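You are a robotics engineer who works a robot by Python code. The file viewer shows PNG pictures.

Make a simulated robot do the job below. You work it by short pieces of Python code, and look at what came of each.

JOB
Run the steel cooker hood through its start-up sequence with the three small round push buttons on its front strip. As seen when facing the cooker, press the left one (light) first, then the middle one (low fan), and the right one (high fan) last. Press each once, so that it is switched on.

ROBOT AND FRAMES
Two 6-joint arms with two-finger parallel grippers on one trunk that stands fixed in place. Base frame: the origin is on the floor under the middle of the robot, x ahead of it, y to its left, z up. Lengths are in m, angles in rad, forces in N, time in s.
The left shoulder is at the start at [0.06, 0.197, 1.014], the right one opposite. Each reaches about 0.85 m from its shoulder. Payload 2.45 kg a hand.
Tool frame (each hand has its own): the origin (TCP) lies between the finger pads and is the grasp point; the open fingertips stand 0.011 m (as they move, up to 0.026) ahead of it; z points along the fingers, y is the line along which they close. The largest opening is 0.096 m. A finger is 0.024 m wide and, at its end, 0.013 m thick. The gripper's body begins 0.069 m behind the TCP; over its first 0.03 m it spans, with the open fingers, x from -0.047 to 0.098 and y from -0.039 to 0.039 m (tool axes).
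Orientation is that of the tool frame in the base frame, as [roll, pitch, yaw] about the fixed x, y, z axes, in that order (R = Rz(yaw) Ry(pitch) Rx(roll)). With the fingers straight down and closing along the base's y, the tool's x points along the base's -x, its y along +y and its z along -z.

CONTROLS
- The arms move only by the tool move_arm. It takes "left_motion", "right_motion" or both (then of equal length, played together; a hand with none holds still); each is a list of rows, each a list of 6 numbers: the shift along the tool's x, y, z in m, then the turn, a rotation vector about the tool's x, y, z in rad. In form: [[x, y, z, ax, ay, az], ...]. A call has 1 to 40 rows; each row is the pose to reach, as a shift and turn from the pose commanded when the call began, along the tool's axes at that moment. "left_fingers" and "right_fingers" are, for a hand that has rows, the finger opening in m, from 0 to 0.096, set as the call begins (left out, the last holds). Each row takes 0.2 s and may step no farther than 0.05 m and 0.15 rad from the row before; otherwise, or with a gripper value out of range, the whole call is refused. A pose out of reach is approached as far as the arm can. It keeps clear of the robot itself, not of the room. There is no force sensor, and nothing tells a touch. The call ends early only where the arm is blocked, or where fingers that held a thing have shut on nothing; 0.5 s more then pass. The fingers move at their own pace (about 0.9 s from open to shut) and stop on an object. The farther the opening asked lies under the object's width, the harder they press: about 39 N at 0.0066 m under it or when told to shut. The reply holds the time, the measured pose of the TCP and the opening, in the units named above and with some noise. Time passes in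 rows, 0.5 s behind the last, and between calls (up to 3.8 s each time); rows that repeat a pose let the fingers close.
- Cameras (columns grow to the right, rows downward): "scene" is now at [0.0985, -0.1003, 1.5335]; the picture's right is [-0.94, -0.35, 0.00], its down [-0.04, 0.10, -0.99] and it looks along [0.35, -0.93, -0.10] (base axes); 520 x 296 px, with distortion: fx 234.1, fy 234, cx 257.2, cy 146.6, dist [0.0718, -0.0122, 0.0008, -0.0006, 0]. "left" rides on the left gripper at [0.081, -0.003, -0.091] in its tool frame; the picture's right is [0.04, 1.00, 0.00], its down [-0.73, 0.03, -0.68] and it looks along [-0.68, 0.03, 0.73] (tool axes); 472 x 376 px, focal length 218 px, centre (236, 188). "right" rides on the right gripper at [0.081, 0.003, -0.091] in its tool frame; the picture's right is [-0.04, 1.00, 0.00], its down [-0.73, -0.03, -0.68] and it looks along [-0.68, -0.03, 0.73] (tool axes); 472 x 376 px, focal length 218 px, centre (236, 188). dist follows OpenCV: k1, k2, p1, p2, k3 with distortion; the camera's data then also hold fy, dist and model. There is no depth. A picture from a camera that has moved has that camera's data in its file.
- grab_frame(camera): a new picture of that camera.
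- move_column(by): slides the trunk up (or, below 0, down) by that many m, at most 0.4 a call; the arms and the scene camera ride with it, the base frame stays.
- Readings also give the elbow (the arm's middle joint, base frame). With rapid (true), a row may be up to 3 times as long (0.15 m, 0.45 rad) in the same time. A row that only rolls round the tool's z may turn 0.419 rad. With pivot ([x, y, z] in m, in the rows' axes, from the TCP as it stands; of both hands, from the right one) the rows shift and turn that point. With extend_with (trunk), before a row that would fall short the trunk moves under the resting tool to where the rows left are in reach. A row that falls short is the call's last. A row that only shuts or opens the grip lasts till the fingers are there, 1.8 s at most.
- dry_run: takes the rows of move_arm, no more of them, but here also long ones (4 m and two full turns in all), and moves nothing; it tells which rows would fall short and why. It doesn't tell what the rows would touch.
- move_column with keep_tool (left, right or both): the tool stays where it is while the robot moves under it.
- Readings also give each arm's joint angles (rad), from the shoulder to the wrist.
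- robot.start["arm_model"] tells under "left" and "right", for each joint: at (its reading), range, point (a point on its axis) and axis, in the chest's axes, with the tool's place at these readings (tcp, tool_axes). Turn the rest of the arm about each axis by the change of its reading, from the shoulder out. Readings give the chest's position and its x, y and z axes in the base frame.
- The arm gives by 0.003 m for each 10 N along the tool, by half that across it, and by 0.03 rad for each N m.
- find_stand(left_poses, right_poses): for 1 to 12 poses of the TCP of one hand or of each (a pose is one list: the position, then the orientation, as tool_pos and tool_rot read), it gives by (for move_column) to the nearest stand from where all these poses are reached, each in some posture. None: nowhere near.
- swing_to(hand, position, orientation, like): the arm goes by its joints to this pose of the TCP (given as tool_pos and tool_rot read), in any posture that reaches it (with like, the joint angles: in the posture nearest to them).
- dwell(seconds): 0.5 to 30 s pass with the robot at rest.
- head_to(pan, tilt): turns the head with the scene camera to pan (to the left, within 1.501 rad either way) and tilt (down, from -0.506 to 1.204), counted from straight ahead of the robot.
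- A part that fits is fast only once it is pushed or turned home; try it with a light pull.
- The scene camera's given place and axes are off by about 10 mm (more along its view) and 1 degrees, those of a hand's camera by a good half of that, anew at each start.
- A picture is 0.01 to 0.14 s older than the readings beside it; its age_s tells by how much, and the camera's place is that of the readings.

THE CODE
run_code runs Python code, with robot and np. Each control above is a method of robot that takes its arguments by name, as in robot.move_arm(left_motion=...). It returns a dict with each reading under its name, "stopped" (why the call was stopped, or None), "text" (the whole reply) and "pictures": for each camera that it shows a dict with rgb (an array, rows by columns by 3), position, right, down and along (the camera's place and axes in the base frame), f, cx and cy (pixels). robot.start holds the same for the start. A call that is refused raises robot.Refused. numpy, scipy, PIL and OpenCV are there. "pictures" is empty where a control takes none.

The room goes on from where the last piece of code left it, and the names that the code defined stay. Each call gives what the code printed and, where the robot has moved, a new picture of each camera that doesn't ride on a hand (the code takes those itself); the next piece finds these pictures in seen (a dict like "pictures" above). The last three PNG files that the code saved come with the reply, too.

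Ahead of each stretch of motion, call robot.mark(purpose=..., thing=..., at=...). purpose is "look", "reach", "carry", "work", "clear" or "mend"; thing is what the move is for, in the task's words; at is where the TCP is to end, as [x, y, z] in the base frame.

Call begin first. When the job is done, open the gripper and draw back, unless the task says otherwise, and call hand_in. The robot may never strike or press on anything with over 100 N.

Request:
begin()

```text
The code runs in /workdir/runs/start0.
time: 0.0
left_tool_pos: [0.4146, 0.1966, 1.2526]
left_tool_rot: [-3.141, 0.001, -3.141]
left_finger_gap: 0.0958
left_joint angles: [-0.421, 0.283, 0.0, 0.97, -0.353, 2.009, 0.29]
left_elbow: [0.177, 0.2559, 1.3239]
right_tool_pos: [0.5237, -0.196, 1.0811]
right_tool_rot: [-3.141, -0.001, 3.141]
right_finger_gap: 0.0962
right_joint angles: [-0.211, 0.482, 0.0, 1.241, -0.342, 1.499, 0.25]
right_elbow: [0.2453, -0.2579, 1.2902]
trunk travel left (down, up): [-0.489, 0.101]
chest position: [0.0006, -0.001, 1.012]
chest axes: [[1.0, 0.0, -0.0006], [0.0, 1.0, 0.0], [0.0006, 0.0, 1.0]]
head pan, tilt: [-1.213, 0.103]
at 0 s; pictures: scene
```

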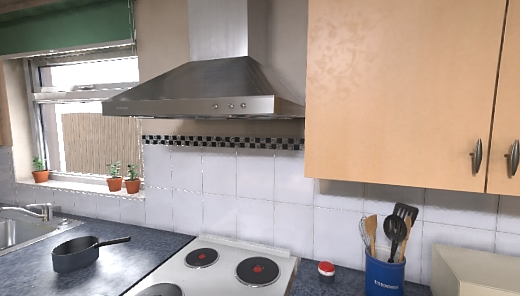

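```python
import json, cv2
from PIL import Image
print({k:v for k,v in robot.start.items() if k not in('pictures',)})
def save(p,name,s=2,crop=None):
    im=Image.fromarray(p['rgb'])
    if crop: im=im.crop(crop)
    im=im.resize((im.width*s,im.height*s),Image.BICUBIC); im.save(name)
S0=robot.grab_frame(camera='scene')['pictures']['scene']
print({k:v for k,v in S0.items() if k!='rgb'})
save(S0,'s0.png',3)
L0=robot.grab_frame(camera='left')['pictures']['left']
R0=robot.grab_frame(camera='right')['pictures']['right']
save(L0,'l0.png');save(R0,'r0.png')
```

```text
{'stopped': None, 'text': 'time: 0.0\nleft_tool_pos: [0.4146, 0.1966, 1.2526]\nleft_tool_rot: [-3.141, 0.001, -3.141]\nleft_finger_gap: 0.0958\nleft_joint angles: [-0.421, 0.283, 0.0, 0.97, -0.353, 2.009, 0.29]\nleft_elbow: [0.177, 0.2559, 1.3239]\nright_tool_pos: [0.5237, -0.196, 1.0811]\nright_tool_rot: [-3.141, -0.001, 3.141]\nright_finger_gap: 0.0962\nright_joint angles: [-0.211, 0.482, 0.0, 1.241, -0.342, 1.499, 0.25]\nright_elbow: [0.2453, -0.2579, 1.2902]\ntrunk travel left (down, up): [-0.489, 0.101]\nchest position: [0.0006, -0.001, 1.012]\nchest axes: [[1.0, 0.0, -0.0006], [0.0, 1.0, 0.0], [0.0006, 0.0, 1.0]]\nhead pan, tilt: [-1.213, 0.103]', 'time': 0.0, 'left_tool_pos': [0.4146, 0.1966, 1.2526], 'left_tool_rot': [-3.141, 0.001, -3.141], 'left_finger_gap': 0.0958, 'left_joint angles': [-0.421, 0.283, 0.0, 0.97, -0.353, 2.009, 0.29], 'left_elbow': [0.177, 0.2559, 1.3239], 'right_tool_pos': [0.5237, -0.196, 1.0811], 'right_tool_rot': [-3.141, -0.001, 3.141], 'right_finger_gap': 0.0962, 'right_joint angles': [-0.211, 0.482, 0.0, 1.241, -0.342, 1.499, 0.25], 'right_elbow': [0.2453, -0.2579, 1.2902], 'trunk travel left (down, up)': [-0.489, 0.101], 'chest position': [0.0006, -0.001, 1.012], 'chest axes':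 [[1.0, 0.0, -0.0006], [0.0, 1.0, 0.0], [0.0006, 0.0, 1.0]], 'head pan, tilt': [-1.213, 0.103], 'arm_model': {'left': {'at': [-0.4208, 0.28362, 0.0, 0.97093, -0.35308, 2.00957, 0.28903], 'range': [[-2.25147, 2.25147], [-1.46608, 2.05949], [0.0, 0.0], [0.03491, 2.56563], [-2.86234, 2.86234], [-2.00713, 2.00713], [-3.00197, 3.00197]], 'point': [[0.0595, 0.143, -0.147], [0.0594, 0.1972, 0.0015], [0.085, 0.2195, 0.0961], [0.1758, 0.255, 0.3121], [0.2449, 0.2472, 0.3811], [0.4131, 0.1972, 0.4637], [0.4132, 0.1972, 0.3937]], 'axis': [[-0.0005, 0.3429, 0.9394], [0.4086, 0.8574, -0.3128], [0.0, 0.0, 0.0], [0.4086, 0.8574, -0.3128], [-0.8673, 0.258, -0.4258], [0.2851, 0.9585, 0.0001], [-0.001, 0.0002, 1.0]], 'slides': [False, False, False, False, False, False, False], 'tcp': [0.4133, 0.1972, 0.2421], 'tool_axes': [[-1.0, 0.0, -0.001], [0.0, 1.0, -0.0002], [0.001, -0.0002, -1.0]]}, 'right': {'at': [-0.21101, 0.48136, 0.0, 1.24145, -0.34243, 1.49941, 0.24958], 'range': [[-2.25147, 2.25147], [-1.46608, 2.05949], [0.0, 0.0], [0.03491, 2.56563], [-2.86234, 2.86234], [-2.00713, 2.00713], [-3.00197, 3.00197]], 'point': [[0.0595, -0.143, -0.147], [0.0594, -0.1972, 0.0015], [0.1048, -0.2186, 0.0885], [0.2416, -0.2566, 0.2784], [0.335, -0.2451, 0.3052], [0.5225, -0.1973, 0.2915], [0.5225, -0.1973, 0.2215]], 'axis': [[0.0005, 0.3429, -0.9394], [-0.2096, 0.9185, 0.3352], [0.0, 0.0, 0.0], [-0.2096, 0.9185, 0.3352], [0.9666, 0.2464, -0.0707], [-0.247, 0.969, 0.0003], [0.0006, 0.0005, -1.0]], 'slides': [False, False, False, False, False, False, False], 'tcp': [0.5226, -0.1972, 0.0699], 'tool_axes': [[-1.0, 0.0, -0.0006], [0.0, 1.0, 0.0004], [0.0006, 0.0005, -1.0]]}}}
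{'position': array([ 0.0985, -0.1003,  1.5335]), 'right': array([-9.365e-01, -3.508e-01,  5.000e-04]), 'down': array([-0.0367,  0.0964, -0.9947]), 'along': array([ 0.3489, -0.9315, -0.1032]), 'f': 234.1, 'cx': 257.2, 'cy': 146.6, 'fy': 234.0, 'dist': array([ 0.0718, -0.0122,  0.0008, -0.0006,  0.    ]), 'model': 'radial', 'age_s': 0.023}
at 0 s; pictures: s0.png, l0.png, r0.png
```

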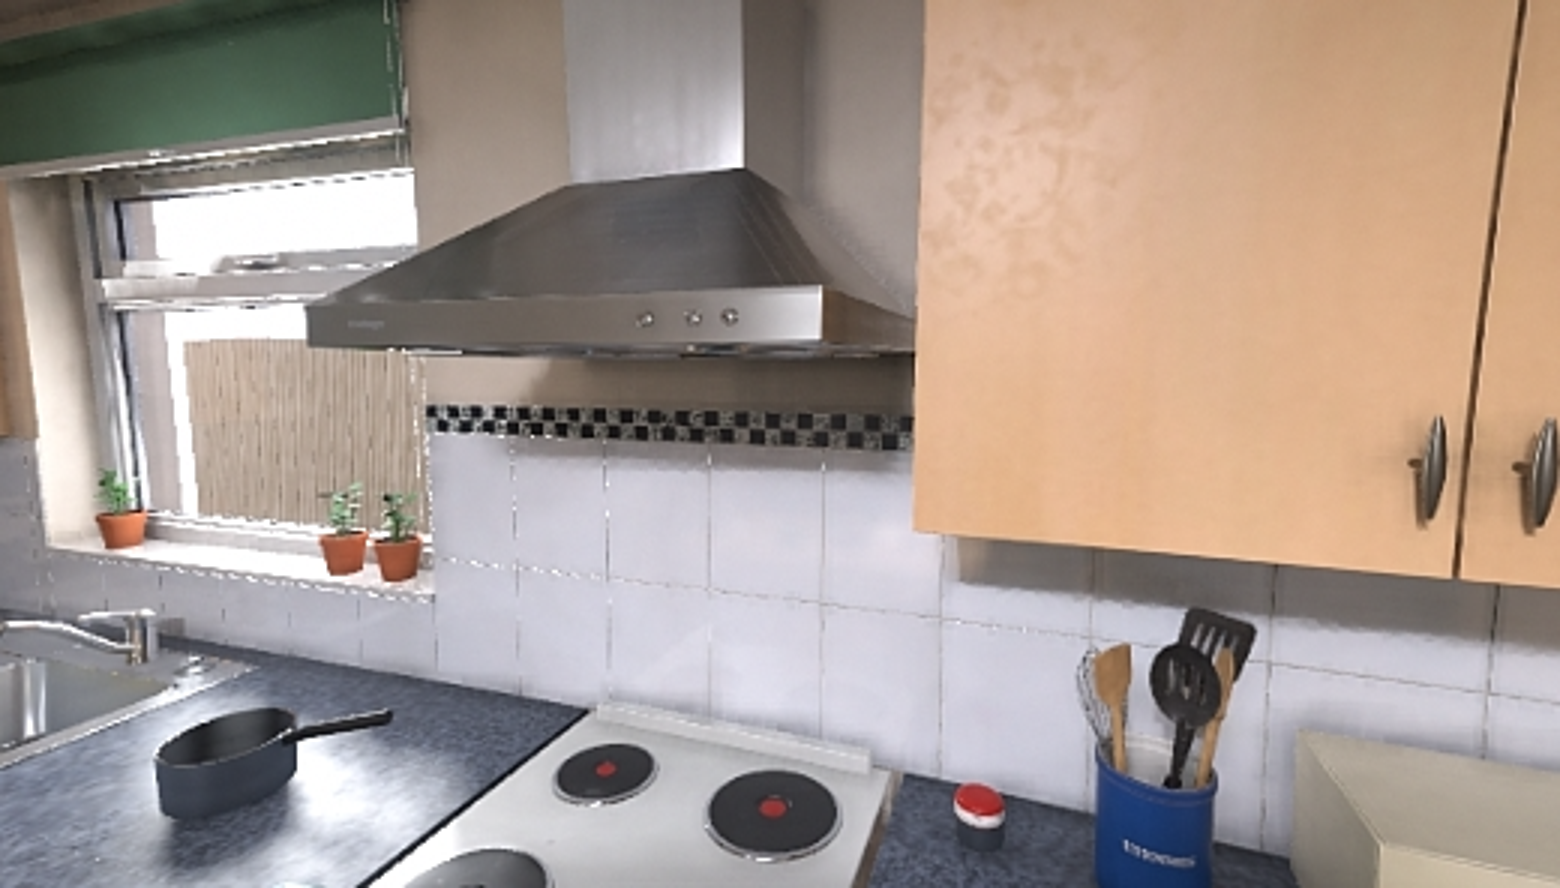

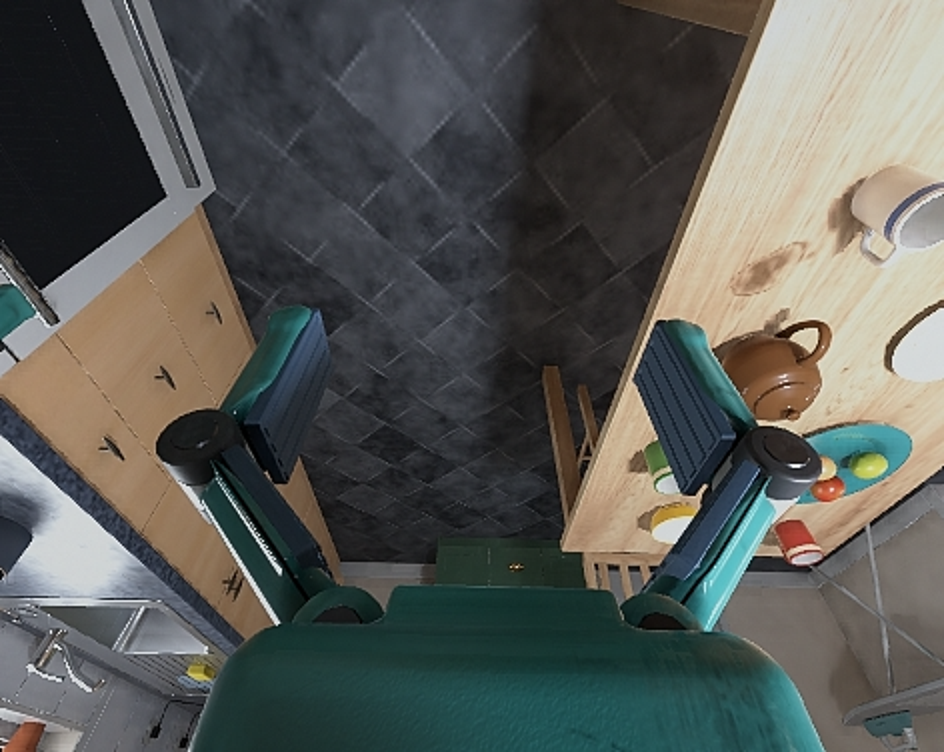

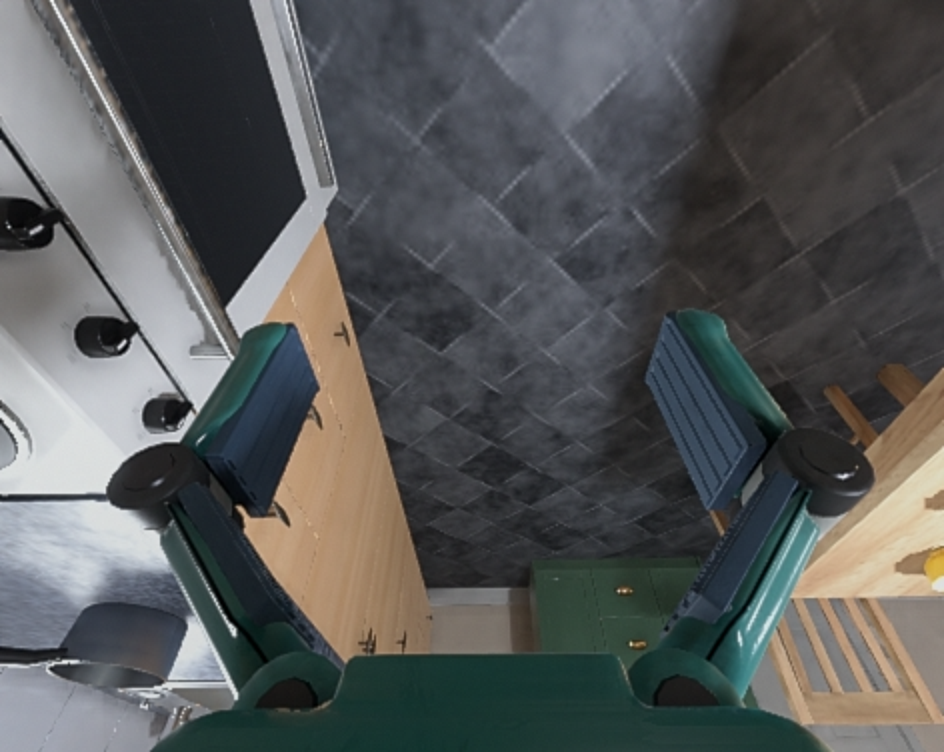

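```python
from scipy.spatial.transform import Rotation as Rot
def ray(p,u,v):
    if 'dist' in p and p.get('dist') is not None:
        K=np.array([[p['f'],0,p['cx']],[0,p.get('fy',p['f']),p['cy']],[0,0,1]])
        x,y=cv2.undistortPoints(np.array([[[u,v]]],float),K,np.array(p['dist']))[0,0]
    else:
        x,y=(u-p['cx'])/p['f'],(v-p['cy'])/p['f']
    d=x*np.array(p['right'])+y*np.array(p['down'])+np.array(p['along'])
    return d/np.linalg.norm(d)
def proj(p,P):
    d=np.array(P)-p['position']; c=np.array([d@p['right'],d@p['down'],d@p['along']])
    K=np.array([[p['f'],0,p['cx']],[0,p.get('fy',p['f']),p['cy']],[0,0,1]])
    dist=np.array(p['dist']) if p.get('dist') is not None else np.zeros(5)
    return cv2.projectPoints(c[None],np.zeros(3),np.zeros(3),K,dist)[0][0,0]
def avg(cam,n=6):
    ps=[robot.grab_frame(camera=cam)['pictures'][cam] for i in range(n)]
    p=dict(ps[-1]); p['rgb']=np.mean([q['rgb'] for q in ps],0).round().astype(np.uint8); return p
S0=avg('scene')
save(S0,'s0c.png',8,(90,80,290,130))
save(S0,'s0d.png',20,(200,90,280,120))
for n,(u,v) in dict(TL=(102,101.5),BL=(102,115),TR=(273.5,95),BR=(273.5,113),b1=(215,106),b2=(231,106),b3=(243,105.5)).items():
    d=ray(S0,u,v); print(n,d, S0['position']+d*(0.5/-d[1]))
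print(robot.grab_frame(camera='scene')['text'])
```

```text
TL [ 0.79598641 -0.60138311  0.06887664] [ 0.76029644 -0.6003      1.59076519]
BL [ 0.79946943 -0.60027291  0.02282705] [ 0.76442163 -0.6003      1.55251389]
TR [ 0.28448034 -0.95205395  0.11253535] [ 0.24790348 -0.6003      1.59260135]
BR [ 0.28542943 -0.95760685  0.03897642] [ 0.24753268 -0.6003      1.55385095]
b1 [ 0.50775711 -0.85892517  0.06656029] [ 0.39407704 -0.6003      1.57224627]
b2 [ 0.45027758 -0.89033734  0.06745013] [ 0.35136908 -0.6003      1.57137898]
b3 [ 0.40507492 -0.91160588  0.0699216 ] [ 0.32067656 -0.6003      1.57185078]
taken
at 0 s; pictures: s0c.png, s0d.png
```

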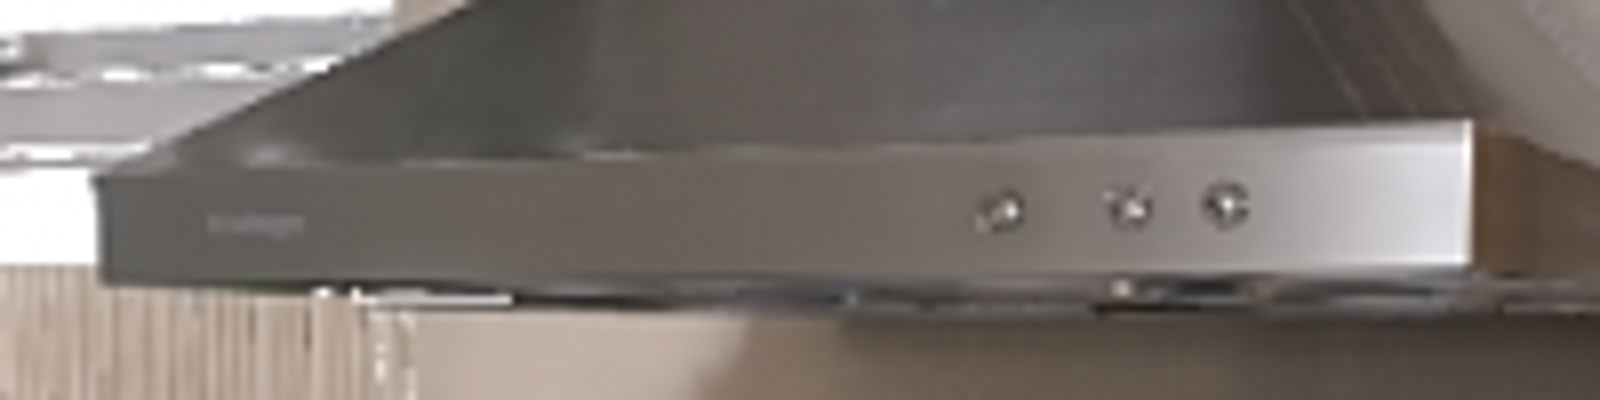

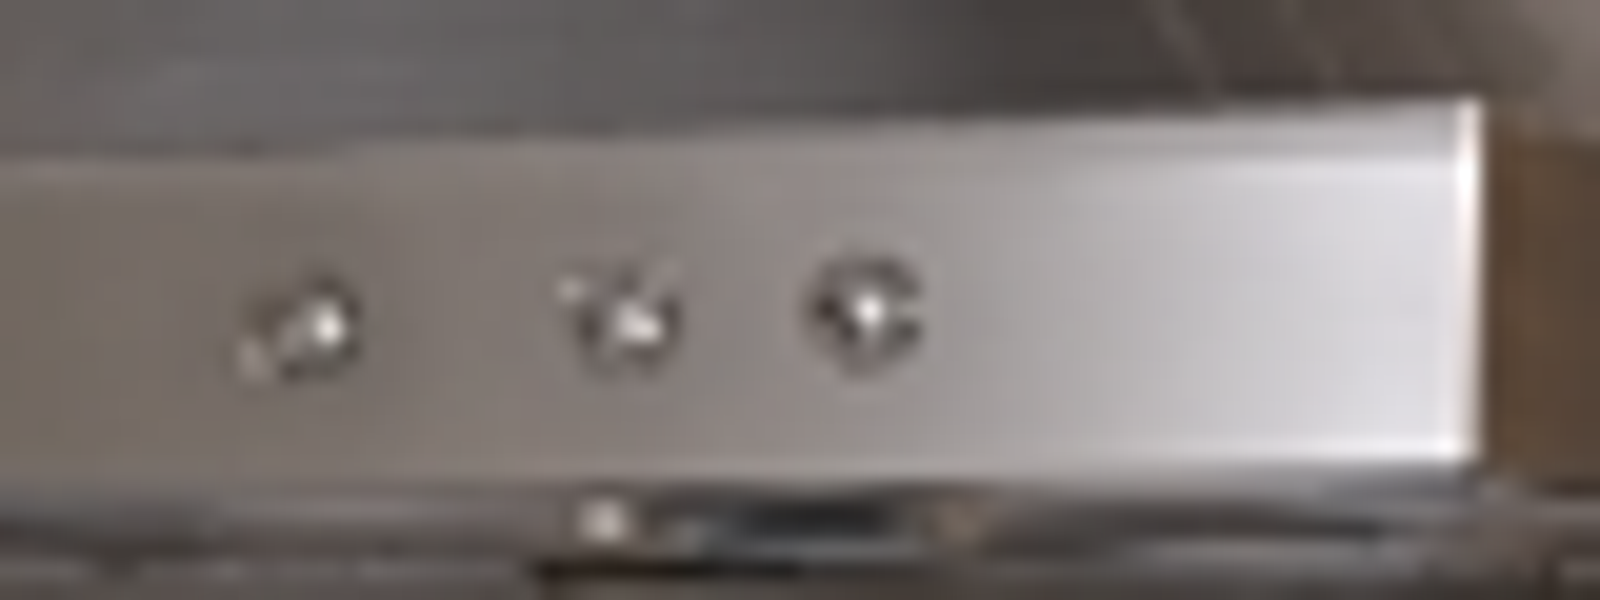

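```python
def Rtool(yaw,elev,roll=0):
    # fingers point to -y, turned by yaw toward +x, raised by elev; tool x up when roll=0
    z=np.array([np.sin(yaw)*np.cos(elev),-np.cos(yaw)*np.cos(elev),np.sin(elev)])
    x=np.array([0,0,1.])-z*z[2]; x/=np.linalg.norm(x); y=np.cross(z,x)
    return np.c_[x,y,z]@Rot.from_rotvec([0,0,roll]).as_matrix()
def rpy(R): return Rot.from_matrix(R).as_euler('xyz').tolist()
for (u,v) in [(195,236.5),(300,258),(120,295)]:
    d=ray(S0,u,v); print(S0['position']+d*((0.9-1.5335)/d[2]))
for yb,xb in[(-0.6,0.394),(-0.685,0.444)]:
  for yaw,el in[(0,0),(0,0.2),(0.2,0.2),(0,0.4),(0.3,0.4)]:
    for roll in (0,np.pi):
        r=robot.find_stand(right_poses=[[xb,yb+0.02,1.578]+rpy(Rtool(yaw,el,roll))])
        print(yb,yaw,el,round(roll,1),r['text'])
```

```text
[ 0.86472946 -1.16168598  0.9       ]
[ 0.28065537 -1.15894101  0.9       ]
[ 0.8618742  -0.70669194  0.9       ]
solution.py:74: UserWarning: Gimbal lock detected. Setting third angle to zero since it is not possible to uniquely determine all angles.
-0.6 0 0 0 by: None
-0.6 0 0 3.1 by: None
-0.6 0 0.2 0 by: 0.1
-0.6 0 0.2 3.1 by: 0.1
-0.6 0.2 0.2 0 by: 0.1
-0.6 0.2 0.2 3.1 by: 0.1
-0.6 0 0.4 0 by: 0.1
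-0.6 0 0.4 3.1 by: 0.1
-0.6 0.3 0.4 0 by: 0.1
-0.6 0.3 0.4 3.1 by: 0.1
-0.685 0 0 0 by: None
-0.685 0 0 3.1 by: None
-0.685 0 0.2 0 by: None
-0.685 0 0.2 3.1 by: None
-0.685 0.2 0.2 0 by: None
-0.685 0.2 0.2 3.1 by: None
-0.685 0 0.4 0 by: None
-0.685 0 0.4 3.1 by: None
-0.685 0.3 0.4 0 by: 0.1
-0.685 0.3 0.4 3.1 by: 0.1
at 0 s; pictures: scene
```

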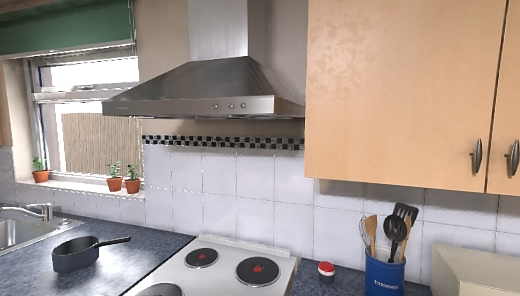

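```python
import warnings; warnings.filterwarnings('ignore')
robot.mark(purpose='reach',thing='left button (light) of the cooker hood',at=[0.524,-0.196,1.181])
r=robot.move_column(by=0.1); print(r['text'])
S1=avg('scene',8); print({k:v for k,v in S1.items() if k!='rgb'})
save(S1,'s1.png',3)
save(S1,'s1d.png',20,(200,122,280,152))
```

```text
time: 1.7
left_tool_pos: [0.4159, 0.1965, 1.3519]
left_tool_rot: [-3.141, 0.0, -3.141]
left_finger_gap: 0.0958
left_joint angles: [-0.421, 0.284, 0.0, 0.97, -0.353, 2.009, 0.29]
left_elbow: [0.1787, 0.2563, 1.4289]
right_tool_pos: [0.5245, -0.1972, 1.1806]
right_tool_rot: [-3.141, -0.003, 3.141]
right_finger_gap: 0.0962
right_joint angles: [-0.209, 0.482, 0.0, 1.243, -0.342, 1.499, 0.25]
right_elbow: [0.2424, -0.2582, 1.3918]
trunk travel left (down, up): [-0.589, 0.001]
chest position: [-0.0004, 0.0005, 1.1121]
chest axes: [[1.0, 0.0, -0.0008], [0.0, 1.0, 0.0], [0.0008, 0.0, 1.0]]
head pan, tilt: [-1.213, 0.103]
{'position': array([ 0.0988, -0.1003,  1.6336]), 'right': array([-9.365e-01, -3.508e-01,  7.000e-04]), 'down': array([-0.0369,  0.0965, -0.9947]), 'along': array([ 0.3488, -0.9315, -0.1033]), 'f': 234.1, 'cx': 257.2, 'cy': 146.6, 'fy': 234.0, 'dist': array([ 0.0718, -0.0122,  0.0008, -0.0006,  0.    ]), 'model': 'radial', 'age_s': 0.045}
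at 2 s; pictures: scene, s1.png, s1d.png
```

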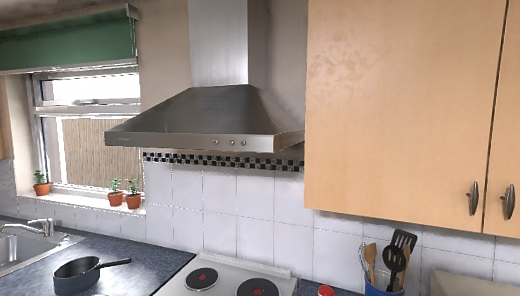

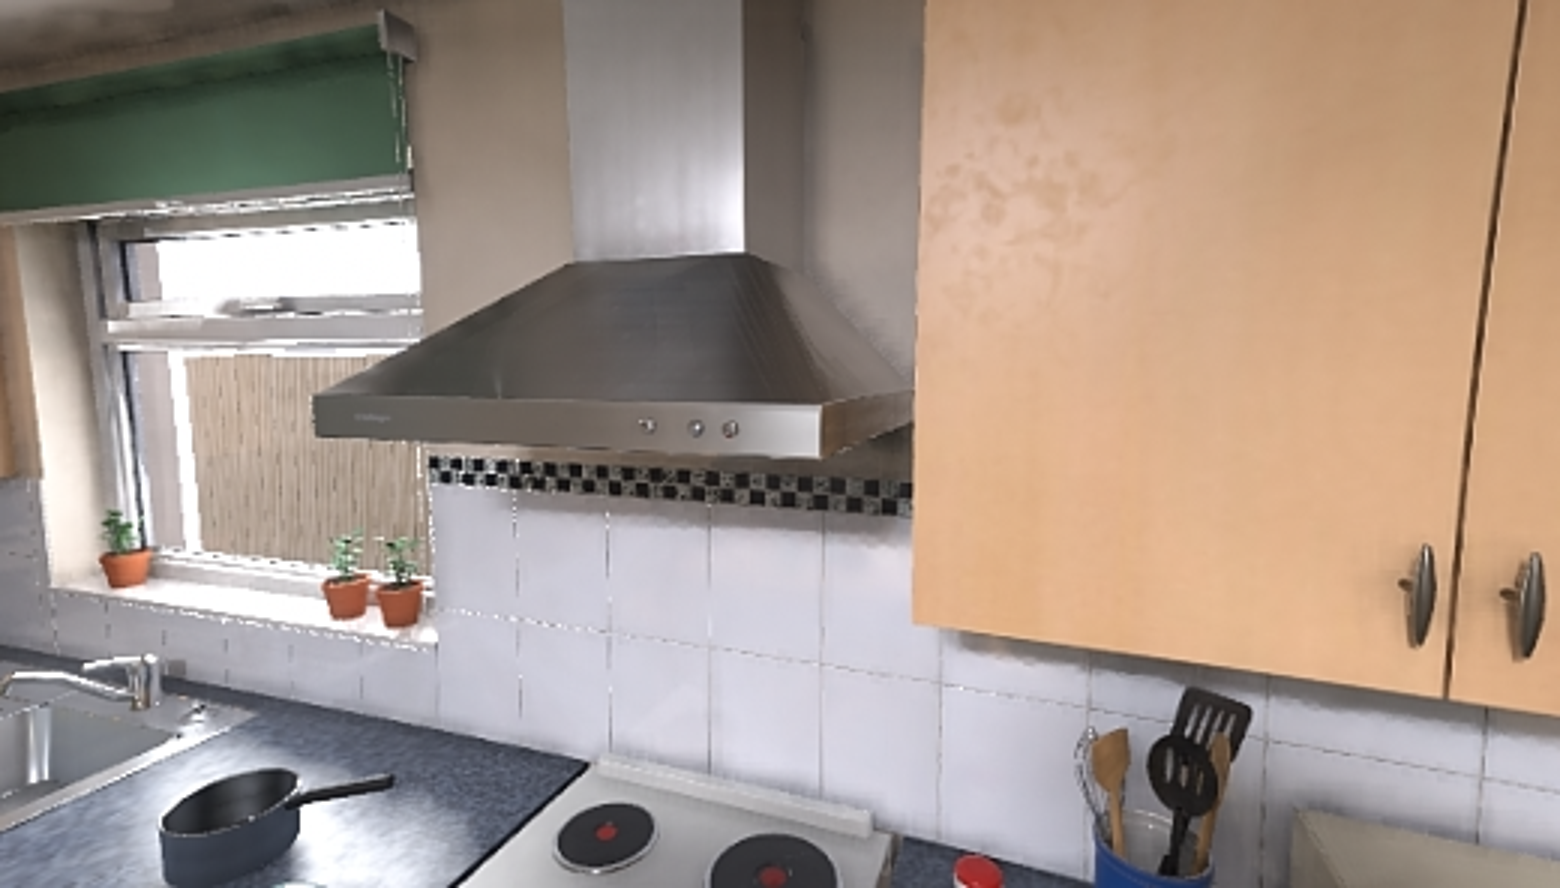

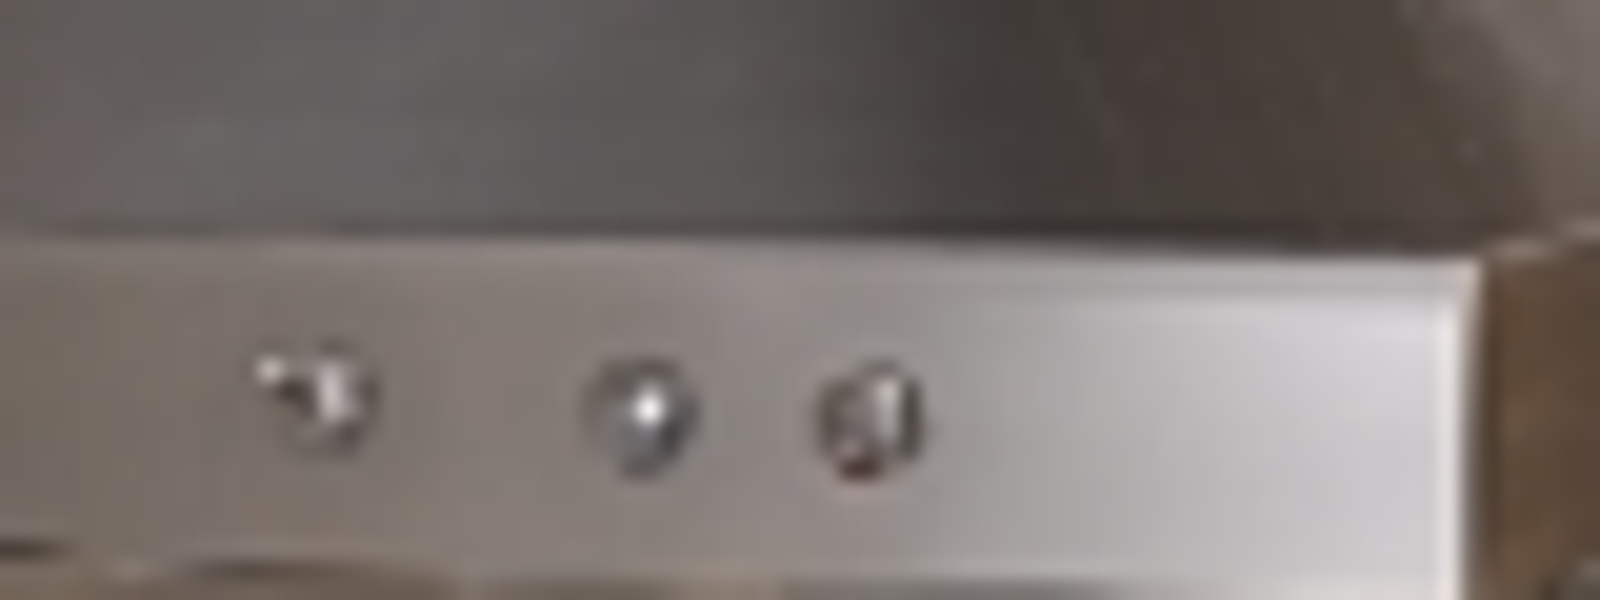

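```python
def tri(obs):
    A=np.zeros((3,3));b=np.zeros(3)
    for p,(u,v) in obs:
        d=ray(p,u,v);M=np.eye(3)-np.outer(d,d);A+=M;b+=M@p['position']
    P=np.linalg.solve(A,b);return P,[np.round(proj(p,P)-np.array(uv),2) for p,uv in obs]
c0=lambda x,y:(200+x/20-.5,90+y/20-.5); c1=lambda x,y:(200+x/20-.5,122+y/20-.5)
for n,a,b in [('b1',(303,328),(318,398)),('b2',(625,320),(640,415)),('b3',(865,314),(870,422)),('TR',(1480,98),(1478,258)),('BR',(1475,462),(1465,610))]:
    print(n,tri([(S0,c0(*a)),(S1,c1(*b))]))
print('TL',tri([(S0,(101.3,101.7)),(S1,(104,131.2))]))
print('cab',tri([(S0,(304.5,176)),(S1,(304,207.5))]))
AM=robot.start['arm_model']['right']
def fk(q,full=False):
    R=np.eye(3);t=np.zeros(3);pts=[]
    for i in range(7):
        ax=np.array(AM['axis'][i]);p=np.array(AM['point'][i]);pts.append(R@p+t)
        Ri=Rot.from_rotvec(ax*(q[i]-AM['at'][i])).as_matrix()
        t=R@(p-Ri@p)+t;R=R@Ri
    P=R@np.array(AM['tcp'])+t;Rt=R@np.array(AM['tool_axes']).T
    C=np.array([0,0,1.1115])
    return (P+C,Rt,np.array(pts)+C) if full else (P+C,Rt)
print(fk(r['right_joint angles']))
```

```text
b1 (array([ 0.44495785, -0.68437556,  1.57906198]), [array([-0.03,  0.01]), array([ 0.03, -0.  ])])
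b2 (array([ 0.39156759, -0.67899213,  1.57868281]), [array([0.1 , 0.01]), array([-0.1, -0. ])])
b3 (array([ 0.35678325, -0.67967913,  1.57874538]), [array([-0.05,  0.01]), array([ 0.05, -0.  ])])
TR (array([ 0.26995654, -0.67473487,  1.60286241]), [array([0.07, 0.01]), array([-0.06, -0.  ])])
BR (array([ 0.27009537, -0.6725351 ,  1.55780185]), [array([-0.15,  0.01]), array([0.15, 0.  ])])
TL (array([ 0.88428913, -0.69218417,  1.60064213]), [array([0.18, 0.01]), array([-0.19, -0.  ])])
cab (array([ 0.21195795, -0.82080766,  1.36790724]), [array([-0.03,  0.01]), array([0.04, 0.  ])])
(array([ 0.52242264, -0.19777317,  1.18038959]), array([[-9.99997254e-01,  1.60622450e-03, -1.80890184e-03],
       [ 1.60515216e-03,  9.99998685e-01,  5.61541713e-04],
       [ 1.80980093e-03,  4.58636155e-04, -9.99998511e-01]]))
at 2 s; pictures: none, as the robot has not moved
```

```python
from scipy.optimize import least_squares
rng=np.array(AM['range']);idx=[0,1,3,4,5,6]
def ik(P,R,q0):
    def f(x):
        q=np.zeros(7);q[idx]=x;p,Rq=fk(q)
        return np.r_[(p-P)*10,Rot.from_matrix(Rq@R.T).as_rotvec()]
    s=least_squares(f,np.clip(np.array(q0)[idx],rng[idx,0]+1e-3,rng[idx,1]-1e-3),bounds=(rng[idx,0],rng[idx,1]))
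    q=np.zeros(7);q[idx]=s.x;return q,np.linalg.norm(s.fun)
qn=np.array(r['right_joint angles'])
B=np.array([[0.443,-0.68,1.579],[0.392,-0.68,1.579],[0.357,-0.68,1.579]])
rs=np.random.RandomState(0)
for yaw in (0,0.1,0.2,0.3):
  for el in (0.2,0.3,0.4,0.5):
    R=Rtool(yaw,el,0)
    P=B[0]+[0,-0.008,0]-R[:,2]*0.025
    sols=[]
    for k in range(8):
        q,e=ik(P,R,rs.uniform(rng[:,0],rng[:,1]) if k else qn)
        if e<1e-4 and not any(np.abs(q-s).max()<0.02 for s in sols): sols.append(q)
    print(yaw,el,robot.find_stand(right_poses=[list(P)+rpy(R)])['text'],[np.round(s,2).tolist() for s in sols])
```

```text
0 0.2 by: None [[0.23, 0.47, 0.0, 0.49, -1.93, 1.09, -2.03], [0.23, 0.47, 0.0, 0.49, 1.21, -1.09, 1.11]]
0 0.3 by: None [[0.27, 0.39, 0.0, 0.72, -2.1, 1.09, -1.82]]
0 0.4 by: None [[0.31, 0.35, 0.0, 0.85, -2.24, 1.1, -1.65], [0.31, 0.35, 0.0, 0.85, 0.9, -1.1, 1.49]]
0 0.5 by: 0.0 [[0.35, 0.34, 0.0, 0.93, -2.38, 1.12, -1.51], [0.35, 0.34, 0.0, 0.93, 0.76, -1.12, 1.63]]
0.1 0.2 by: None [[0.25, 0.33, 0.0, 0.73, -1.93, 1.02, -1.92], [0.25, 0.33, 0.0, 0.73, 1.21, -1.02, 1.22]]
0.1 0.3 by: 0.0 [[0.29, 0.28, 0.0, 0.88, -2.1, 1.01, -1.73], [0.29, 0.28, 0.0, 0.88, 1.04, -1.01, 1.41]]
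0.1 0.4 by: 0.0 [[0.33, 0.27, 0.0, 0.98, -2.26, 1.02, -1.56], [0.33, 0.27, 0.0, 0.98, 0.88, -1.02, 1.58]]
0.1 0.5 by: 0.0 [[0.37, 0.26, 0.0, 1.05, -2.41, 1.05, -1.41], [0.37, 0.26, 0.0, 1.05, 0.73, -1.05, 1.73]]
0.2 0.2 by: 0.0 [[0.28, 0.23, 0.0, 0.87, -1.92, 0.92, -1.86], [0.28, 0.23, 0.0, 0.87, 1.22, -0.92, 1.28]]
0.2 0.3 by: 0.0 [[0.31, 0.2, 0.0, 0.99, -2.1, 0.91, -1.66], [0.31, 0.2, 0.0, 0.99, 1.04, -0.91, 1.48]]
0.2 0.4 by: 0.0 [[0.35, 0.19, 0.0, 1.08, -2.28, 0.93, -1.47], [0.35, 0.19, 0.0, 1.08, 0.86, -0.93, 1.67]]
0.2 0.5 by: 0.0 [[0.4, 0.2, 0.0, 1.14, -2.45, 0.96, -1.31], [0.4, 0.2, 0.0, 1.14, 0.7, -0.96, 1.83]]
0.3 0.2 by: 0.0 [[0.31, 0.15, 0.0, 0.97, -1.9, 0.8, -1.82], [0.31, 0.15, 0.0, 0.97, 1.25, -0.8, 1.32]]
0.3 0.3 by: 0.0 [[0.35, 0.13, 0.0, 1.08, -2.11, 0.8, -1.59], [0.35, 0.13, 0.0, 1.08, 1.03, -0.8, 1.55]]
0.3 0.4 by: 0.0 [[0.39, 0.13, 0.0, 1.16, -2.32, 0.82, -1.38], [0.39, 0.13, 0.0, 1.16, 0.82, -0.82, 1.76]]
0.3 0.5 by: 0.0 [[0.43, 0.14, 0.0, 1.21, -2.5, 0.87, -1.2], [0.43, 0.14, 0.0, 1.21, 0.64, -0.87, 1.94]]
at 2 s; pictures: scene
```

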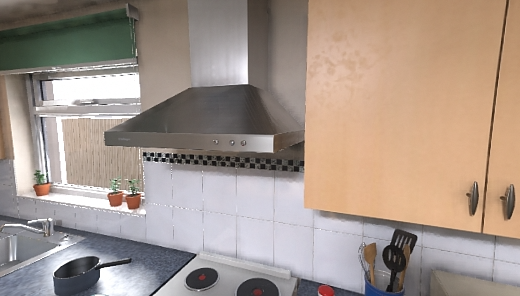

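```python
def Rlead(yaw,el):
    z=Rtool(yaw,el)[:,2];n=np.array([0,-1.,0]);x=n-z*(n@z);x/=np.linalg.norm(x);return np.c_[x,np.cross(z,x),z]
RP=Rlead(0.13,0.30);print(RP,np.arccos(-RP[1,2]))
TIP=np.array([0.009,0,0.025])
def tcp_for(b,gap): return b+np.array([0,gap,0])-RP@TIP
for b in B:
  for g in (0.13,0.03,-0.015):
    q,e=ik(tcp_for(b,g),RP,[0.3,0.2,0,1,-2,1,1]);print(np.round(q,2),round(e,5),robot.find_stand(right_poses=[list(tcp_for(b,g))+rpy(RP)])['text'])
qg,e=ik(tcp_for(B[0],0.13),RP,[0.3,0.2,0,1,-2,1,1])
Pc=np.array(r['right_tool_pos']);Rc=Rot.from_euler('xyz',r['right_tool_rot']).as_matrix()
def rows_from(poses,Pc,Rc): return [np.r_[Rc.T@(P-Pc),Rot.from_matrix(Rc.T@R).as_rotvec()].tolist() for P,R in poses]
def prof(n,a=0.25):
    t=(np.arange(n)+.5)/n;v=np.minimum(1,np.minimum(t,1-t)/a);return np.cumsum(v)/v.sum()
Pg=tcp_for(B[0],0.13)
rv=Rot.from_matrix(Rc.T@RP).as_rotvec();print(np.linalg.norm(rv))
poses=[(Pc+(Pg-Pc)*s,Rc@Rot.from_rotvec(rv*s).as_matrix()) for s in prof(22)]
q=qn
for P,R in poses:
    q,e=ik(P,R,q);print(np.round(P,3),np.round(q,2),round(e,4),np.round(fk(q,True)[2][[3,5]],2).tolist())
rows=rows_from(poses,Pc,Rc)
print(robot.dry_run(right_motion=rows)['text'])
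```

```text
[[-0.36612641  0.92228741  0.12384423]
 [-0.32042095  0.         -0.94727526]
 [-0.87366004 -0.38650477  0.29552021]] 0.32617383344431916
[-0.08  0.15  0.    1.22 -2.2   1.39  0.99] 0.0 by: 0.0
[ 0.18  0.22  0.    1.   -2.13  1.1   1.  ] 0.0 by: 0.0
[ 0.29  0.29  0.    0.83 -2.07  0.96  0.96] 0.0 by: None
[-0.09 -0.01  0.    1.42 -2.21  1.42  1.01] 0.0 by: 0.0
[ 0.21  0.04  0.    1.23 -2.15  1.1   1.07] 0.0 by: 0.0
[ 0.34  0.11  0.    1.09 -2.11  0.96  1.07] 0.0 by: 0.0
[-0.1  -0.12  0.    1.53 -2.21  1.43  1.  ] 0.0 by: 0.0
[ 0.24 -0.06  0.    1.35 -2.16  1.09  1.09] 0.0 by: 0.0
[ 0.38  0.    0.    1.22 -2.13  0.94  1.12] 0.0 by: 0.0
2.05513298815451
[ 0.524 -0.199  1.183] [-0.21  0.48  0.    1.23 -0.35  1.51  0.25] 0.0 [[0.24, -0.26, 1.39], [0.52, -0.2, 1.4]]
[ 0.523 -0.204  1.189] [-0.22  0.47  0.    1.24 -0.38  1.51  0.27] 0.0 [[0.24, -0.26, 1.39], [0.52, -0.2, 1.41]]
[ 0.52  -0.213  1.2  ] [-0.23  0.44  0.    1.25 -0.43  1.51  0.3 ] 0.0 [[0.23, -0.26, 1.4], [0.51, -0.2, 1.42]]
[ 0.517 -0.226  1.216] [-0.25  0.4   0.    1.27 -0.5   1.51  0.34] 0.0 [[0.22, -0.26, 1.4], [0.5, -0.2, 1.43]]
[ 0.513 -0.242  1.235] [-0.27  0.36  0.    1.29 -0.59  1.51  0.38] 0.0 [[0.21, -0.26, 1.41], [0.48, -0.19, 1.45]]
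[ 0.508 -0.262  1.259] [-0.3   0.31  0.    1.3  -0.7   1.53  0.44] 0.0 [[0.19, -0.26, 1.42], [0.46, -0.19, 1.47]]
[ 0.504 -0.281  1.284] [-0.32  0.27  0.    1.32 -0.82  1.54  0.49] 0.0 [[0.18, -0.27, 1.42], [0.45, -0.19, 1.48]]
[ 0.499 -0.301  1.308] [-0.34  0.24  0.    1.34 -0.93  1.55  0.53] 0.0 [[0.17, -0.27, 1.42], [0.43, -0.19, 1.49]]
[ 0.494 -0.321  1.332] [-0.36  0.21  0.    1.35 -1.05  1.56  0.57] 0.0 [[0.16, -0.27, 1.43], [0.42, -0.19, 1.5]]
[ 0.489 -0.341  1.356] [-0.37  0.18  0.    1.37 -1.16  1.57  0.61] 0.0 [[0.15, -0.28, 1.43], [0.41, -0.19, 1.5]]
[ 0.484 -0.36   1.38 ] [-0.37  0.16  0.    1.38 -1.28  1.57  0.64] 0.0 [[0.14, -0.28, 1.43], [0.4, -0.2, 1.51]]
[ 0.479 -0.38   1.404] [-0.37  0.14  0.    1.39 -1.4   1.57  0.67] 0.0 [[0.13, -0.28, 1.43], [0.4, -0.2, 1.51]]
[ 0.474 -0.4    1.428] [-0.35  0.12  0.    1.4  -1.51  1.56  0.7 ] 0.0 [[0.13, -0.29, 1.43], [0.4, -0.21, 1.51]]
[ 0.469 -0.419  1.452] [-0.33  0.11  0.    1.4  -1.63  1.55  0.74] 0.0 [[0.13, -0.29, 1.43], [0.39, -0.22, 1.51]]
[ 0.464 -0.439  1.476] [-0.3   0.1   0.    1.4  -1.74  1.53  0.77] 0.0 [[0.12, -0.29, 1.43], [0.39, -0.23, 1.51]]
[ 0.459 -0.459  1.501] [-0.26  0.1   0.    1.38 -1.85  1.51  0.82] 0.0 [[0.12, -0.29, 1.43], [0.4, -0.25, 1.51]]
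[ 0.454 -0.479  1.525] [-0.21  0.1   0.    1.36 -1.96  1.48  0.86] 0.0 [[0.13, -0.3, 1.43], [0.4, -0.26, 1.51]]
[ 0.45  -0.495  1.544] [-0.17  0.11  0.    1.32 -2.05  1.45  0.9 ] 0.0 [[0.13, -0.3, 1.43], [0.4, -0.28, 1.51]]
[ 0.447 -0.507  1.56 ] [-0.13  0.13  0.    1.29 -2.12  1.42  0.94] 0.0 [[0.14, -0.3, 1.42], [0.41, -0.29, 1.51]]
[ 0.445 -0.516  1.571] [-0.1   0.14  0.    1.25 -2.16  1.41  0.96] 0.0 [[0.14, -0.3, 1.42], [0.41, -0.3, 1.51]]
[ 0.444 -0.522  1.577] [-0.08  0.15  0.    1.23 -2.19  1.4   0.98] 0.0 [[0.14, -0.3, 1.42], [0.42, -0.31, 1.51]]
[ 0.443 -0.523  1.579] [-0.08  0.15  0.    1.22 -2.2   1.39  0.99] 0.0 [[0.14, -0.3, 1.42], [0.42, -0.31, 1.51]]
every row is in reach
at 2 s; pictures: scene
```

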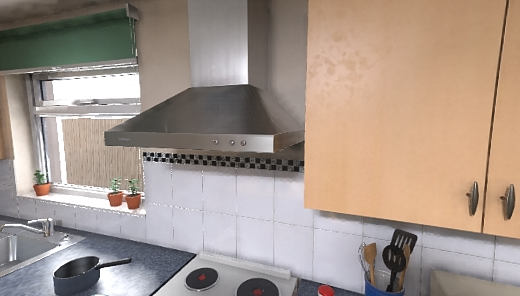

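```python
RP=Rlead(0.17,0.30)
Pg=tcp_for(B[0],0.13)
rv=Rot.from_matrix(Rc.T@RP).as_rotvec()
poses=[(Pc+(Pg-Pc)*s,Rc@Rot.from_rotvec(rv*s).as_matrix()) for s in prof(19)]
d=robot.dry_run(right_motion=rows_from(poses+[(tcp_for(B[0],g),RP) for g in (0.09,0.05,0.01,-0.02)],Pc,Rc))['text'];print(d)
if d.startswith('every'):
    robot.mark(purpose='reach',thing='left button (light) of the cooker hood',at=Pg.tolist())
    r=robot.move_arm(right_motion=rows_from(poses,Pc,Rc),right_fingers=0.0);print(r['text'],r['stopped'],Pg,rpy(RP))
    R1=avg('right');S2=avg('scene');r1=r
    print({k:v for k,v in R1.items() if k!='rgb'})
    save(R1,'r1.png',3);save(S2,'s2.png',3)
```

```text
every row is in reach
time: 6.7
left_tool_pos: [0.4156, 0.1963, 1.3524]
left_tool_rot: [-3.141, 0.001, -3.141]
left_finger_gap: 0.0958
left_joint angles: [-0.421, 0.286, 0.0, 0.969, -0.353, 2.011, 0.29]
left_elbow: [0.1787, 0.2563, 1.4289]
right_tool_pos: [0.4404, -0.5237, 1.5795]
right_tool_rot: [-1.017, 0.97, -2.503]
right_finger_gap: 0.0001
right_joint angles: [-0.079, 0.108, 0.0, 1.274, -2.197, 1.36, 0.894]
right_elbow: [0.1298, -0.3088, 1.4262]
right joints allow a turn about the tool's z of: [2.094, -3.84]
trunk travel left (down, up): [-0.589, 0.001]
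chest position: [-0.0006, 0.0005, 1.1121]
chest axes: [[1.0, 0.0, -0.0005], [0.0, 1.0, 0.0], [0.0005, 0.0, 1.0]]
head pan, tilt: [-1.213, 0.103] None [ 0.44302558 -0.52342939  1.57904677] [-1.0187905127211085, 0.9721269294995891, -2.5009613151134165]
{'position': array([ 0.3911, -0.4657,  1.4845]), 'right': array([ 0.8941,  0.0096, -0.4476]), 'down': array([0.1988, 0.8873, 0.4161]), 'along': array([ 0.4011, -0.4611,  0.7915]), 'f': 218.0, 'cx': 236.0, 'cy': 188.0, 'age_s': 0.016}
at 7 s; pictures: scene, r1.png, s2.png
```

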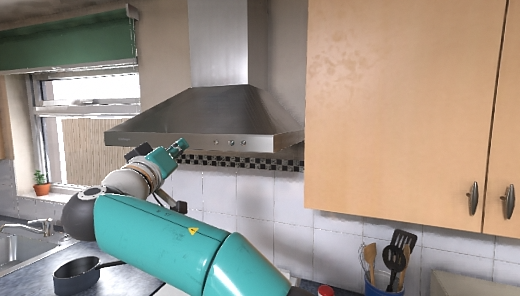

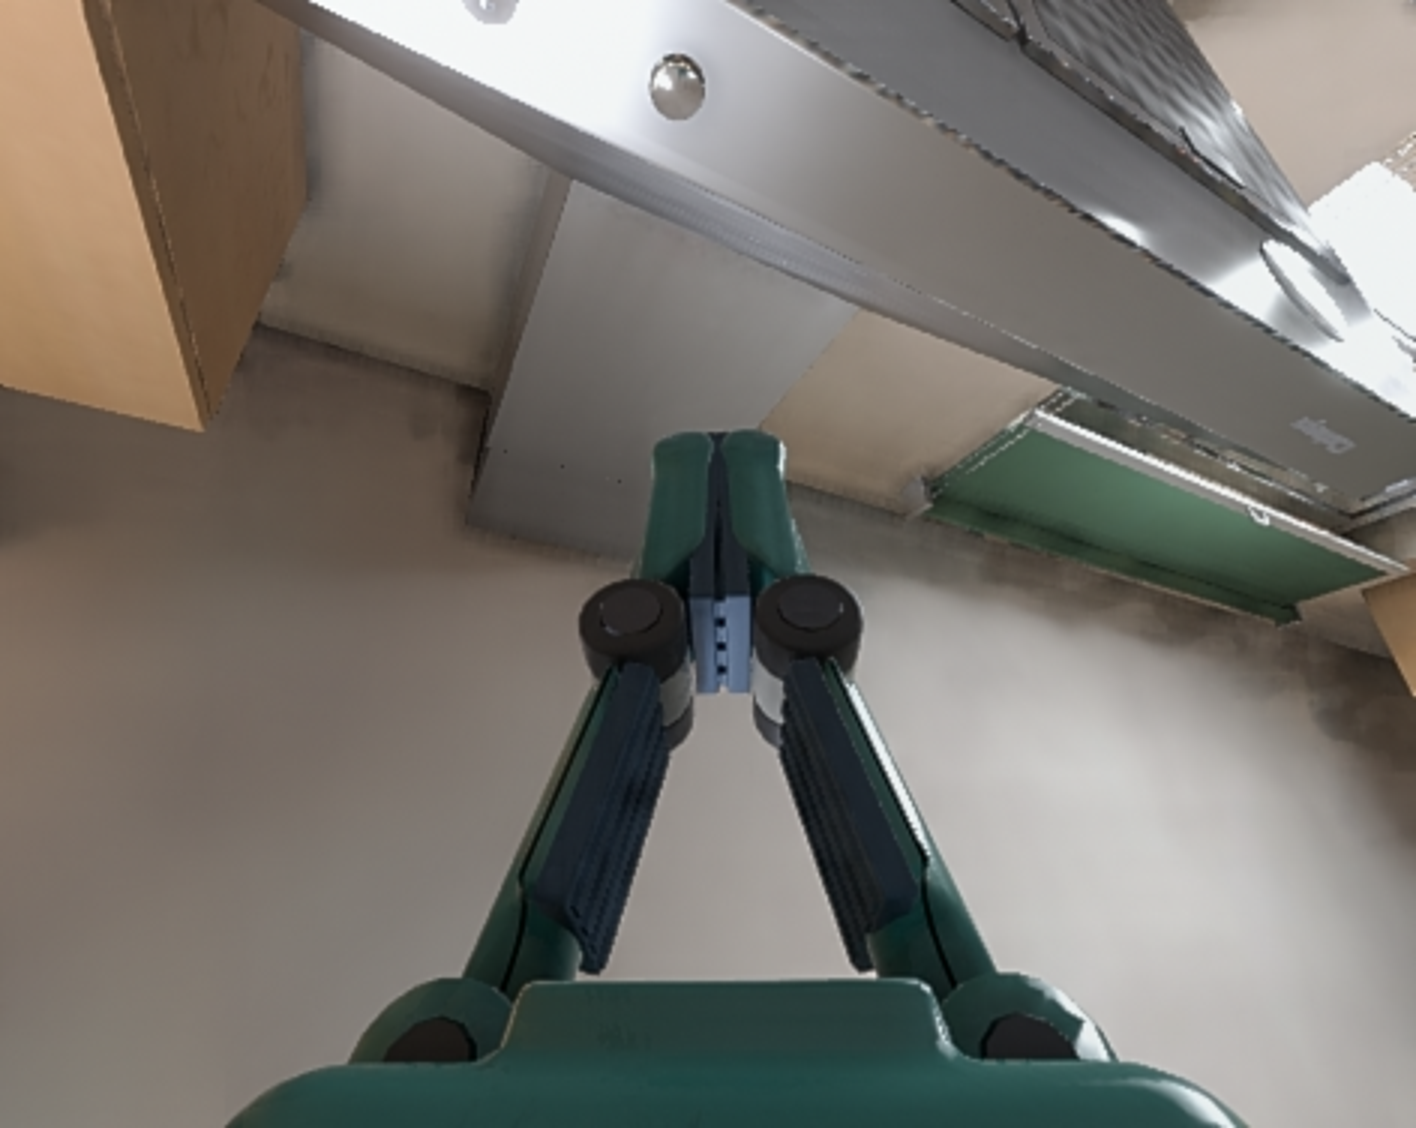

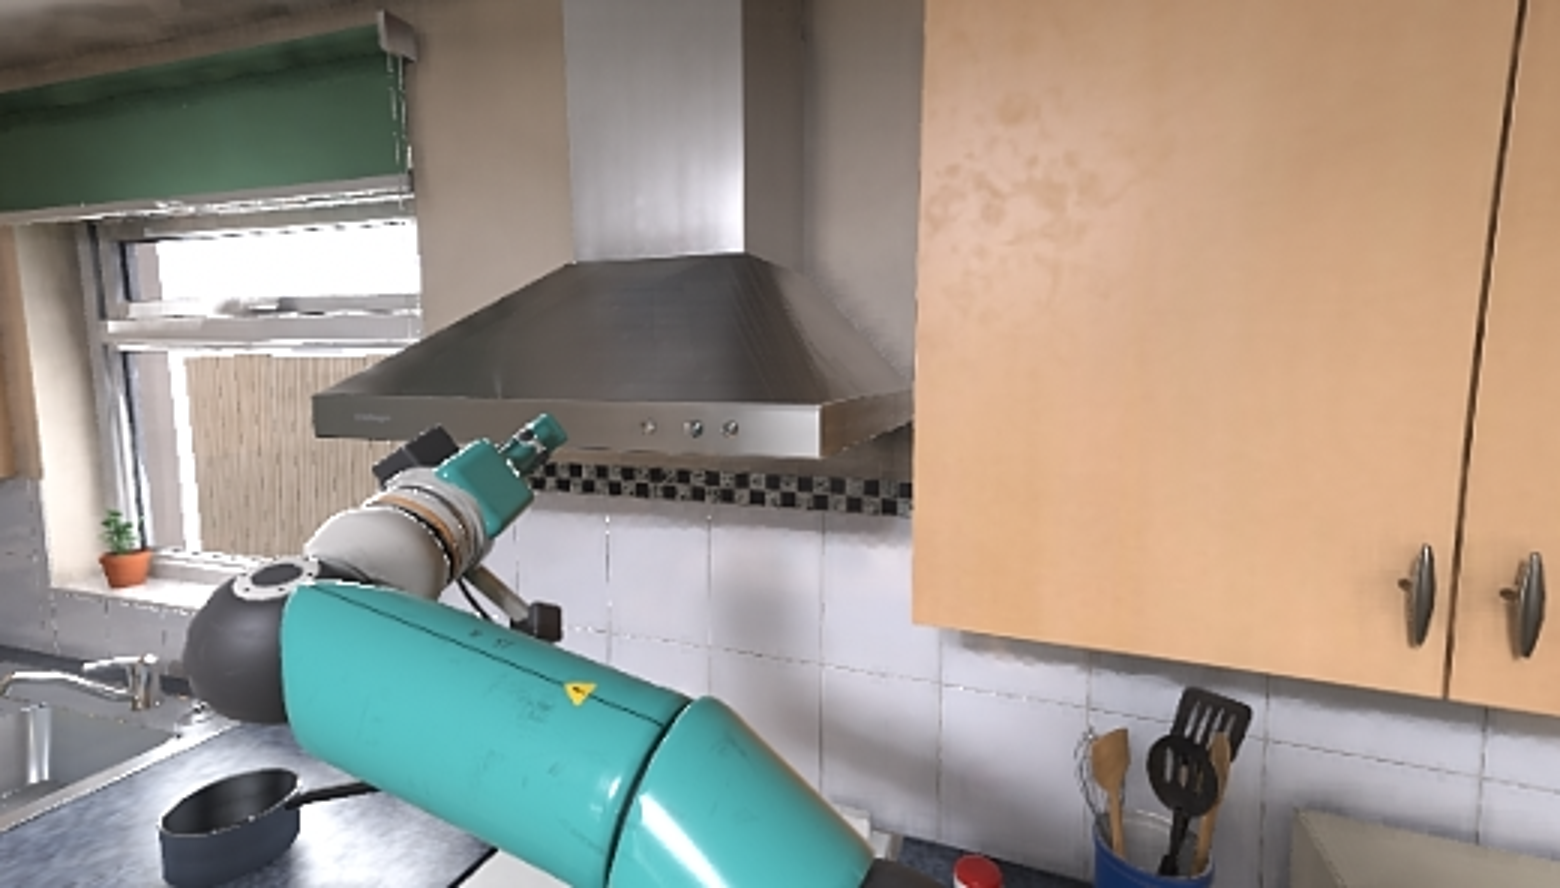

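```python
ps=[robot.grab_frame(camera='right') for i in range(4)]
print(ps[0].keys())
for p in ps: print(p['pictures']['right']['position'],p['pictures']['right']['along'])
print([proj(R1,b) for b in B])
print(tri([(R1,(677/3-.5,87/3-.5)),(S0,c0(303,328)),(S1,c1(318,398))]))
P1=np.array(r1['right_tool_pos']);Rm1=Rot.from_euler('xyz',r1['right_tool_rot']).as_matrix()
for t in ([0.012,0,0.025],[-0.012,0,0.025],[0.012,-0.013,0.025],[-0.012,-0.013,0.025],[0.012,0.013,0.025]):
    print(t,proj(R1,P1+Rm1@t),proj(S2,P1+Rm1@t))
print(Rm1.T@(R1['position']-P1))
save(R1,'r1a.png',16,(196,5,256,55));save(R1,'r1b.png',12,(200,130,280,210));save(S2,'s2a.png',20,(155,128,225,168))
```

```text
dict_keys(['stopped', 'text', 'taken', 'pictures'])
[ 0.3911 -0.4657  1.4845] [ 0.4011 -0.4611  0.7915]
[ 0.3911 -0.4657  1.4845] [ 0.4011 -0.4611  0.7915]
[ 0.3911 -0.4657  1.4845] [ 0.4011 -0.4611  0.7915]
[ 0.3911 -0.4657  1.4845] [ 0.4011 -0.4611  0.7915]
[array([238.29664744,  30.45541947]), array([181.42741853,  -0.77387402]), array([133.98191567, -26.82820184])]
(array([ 0.43199893, -0.66542006,  1.57835958]), [array([2.05, 4.42]), array([ 0.52, -0.29]), array([0.59, 0.91])])
[0.012, 0, 0.025] [236.85200677 141.83798591] [187.64077227 146.74311117]
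[-0.012, 0, 0.025] [238.16505214 172.77807439] [181.10260109 138.29744692]
[0.012, -0.013, 0.025] [215.43651737 142.59002346] [191.73858233 144.21639855]
[-0.012, -0.013, 0.025] [219.09788307 173.37447177] [185.19765461 135.67250613]
[0.012, 0.013, 0.025] [258.38172533 141.08193704] [183.60302252 149.23064979]
[ 0.08119793  0.00221268 -0.09067244]
at 7 s; pictures: r1a.png, r1b.png, s2a.png
```

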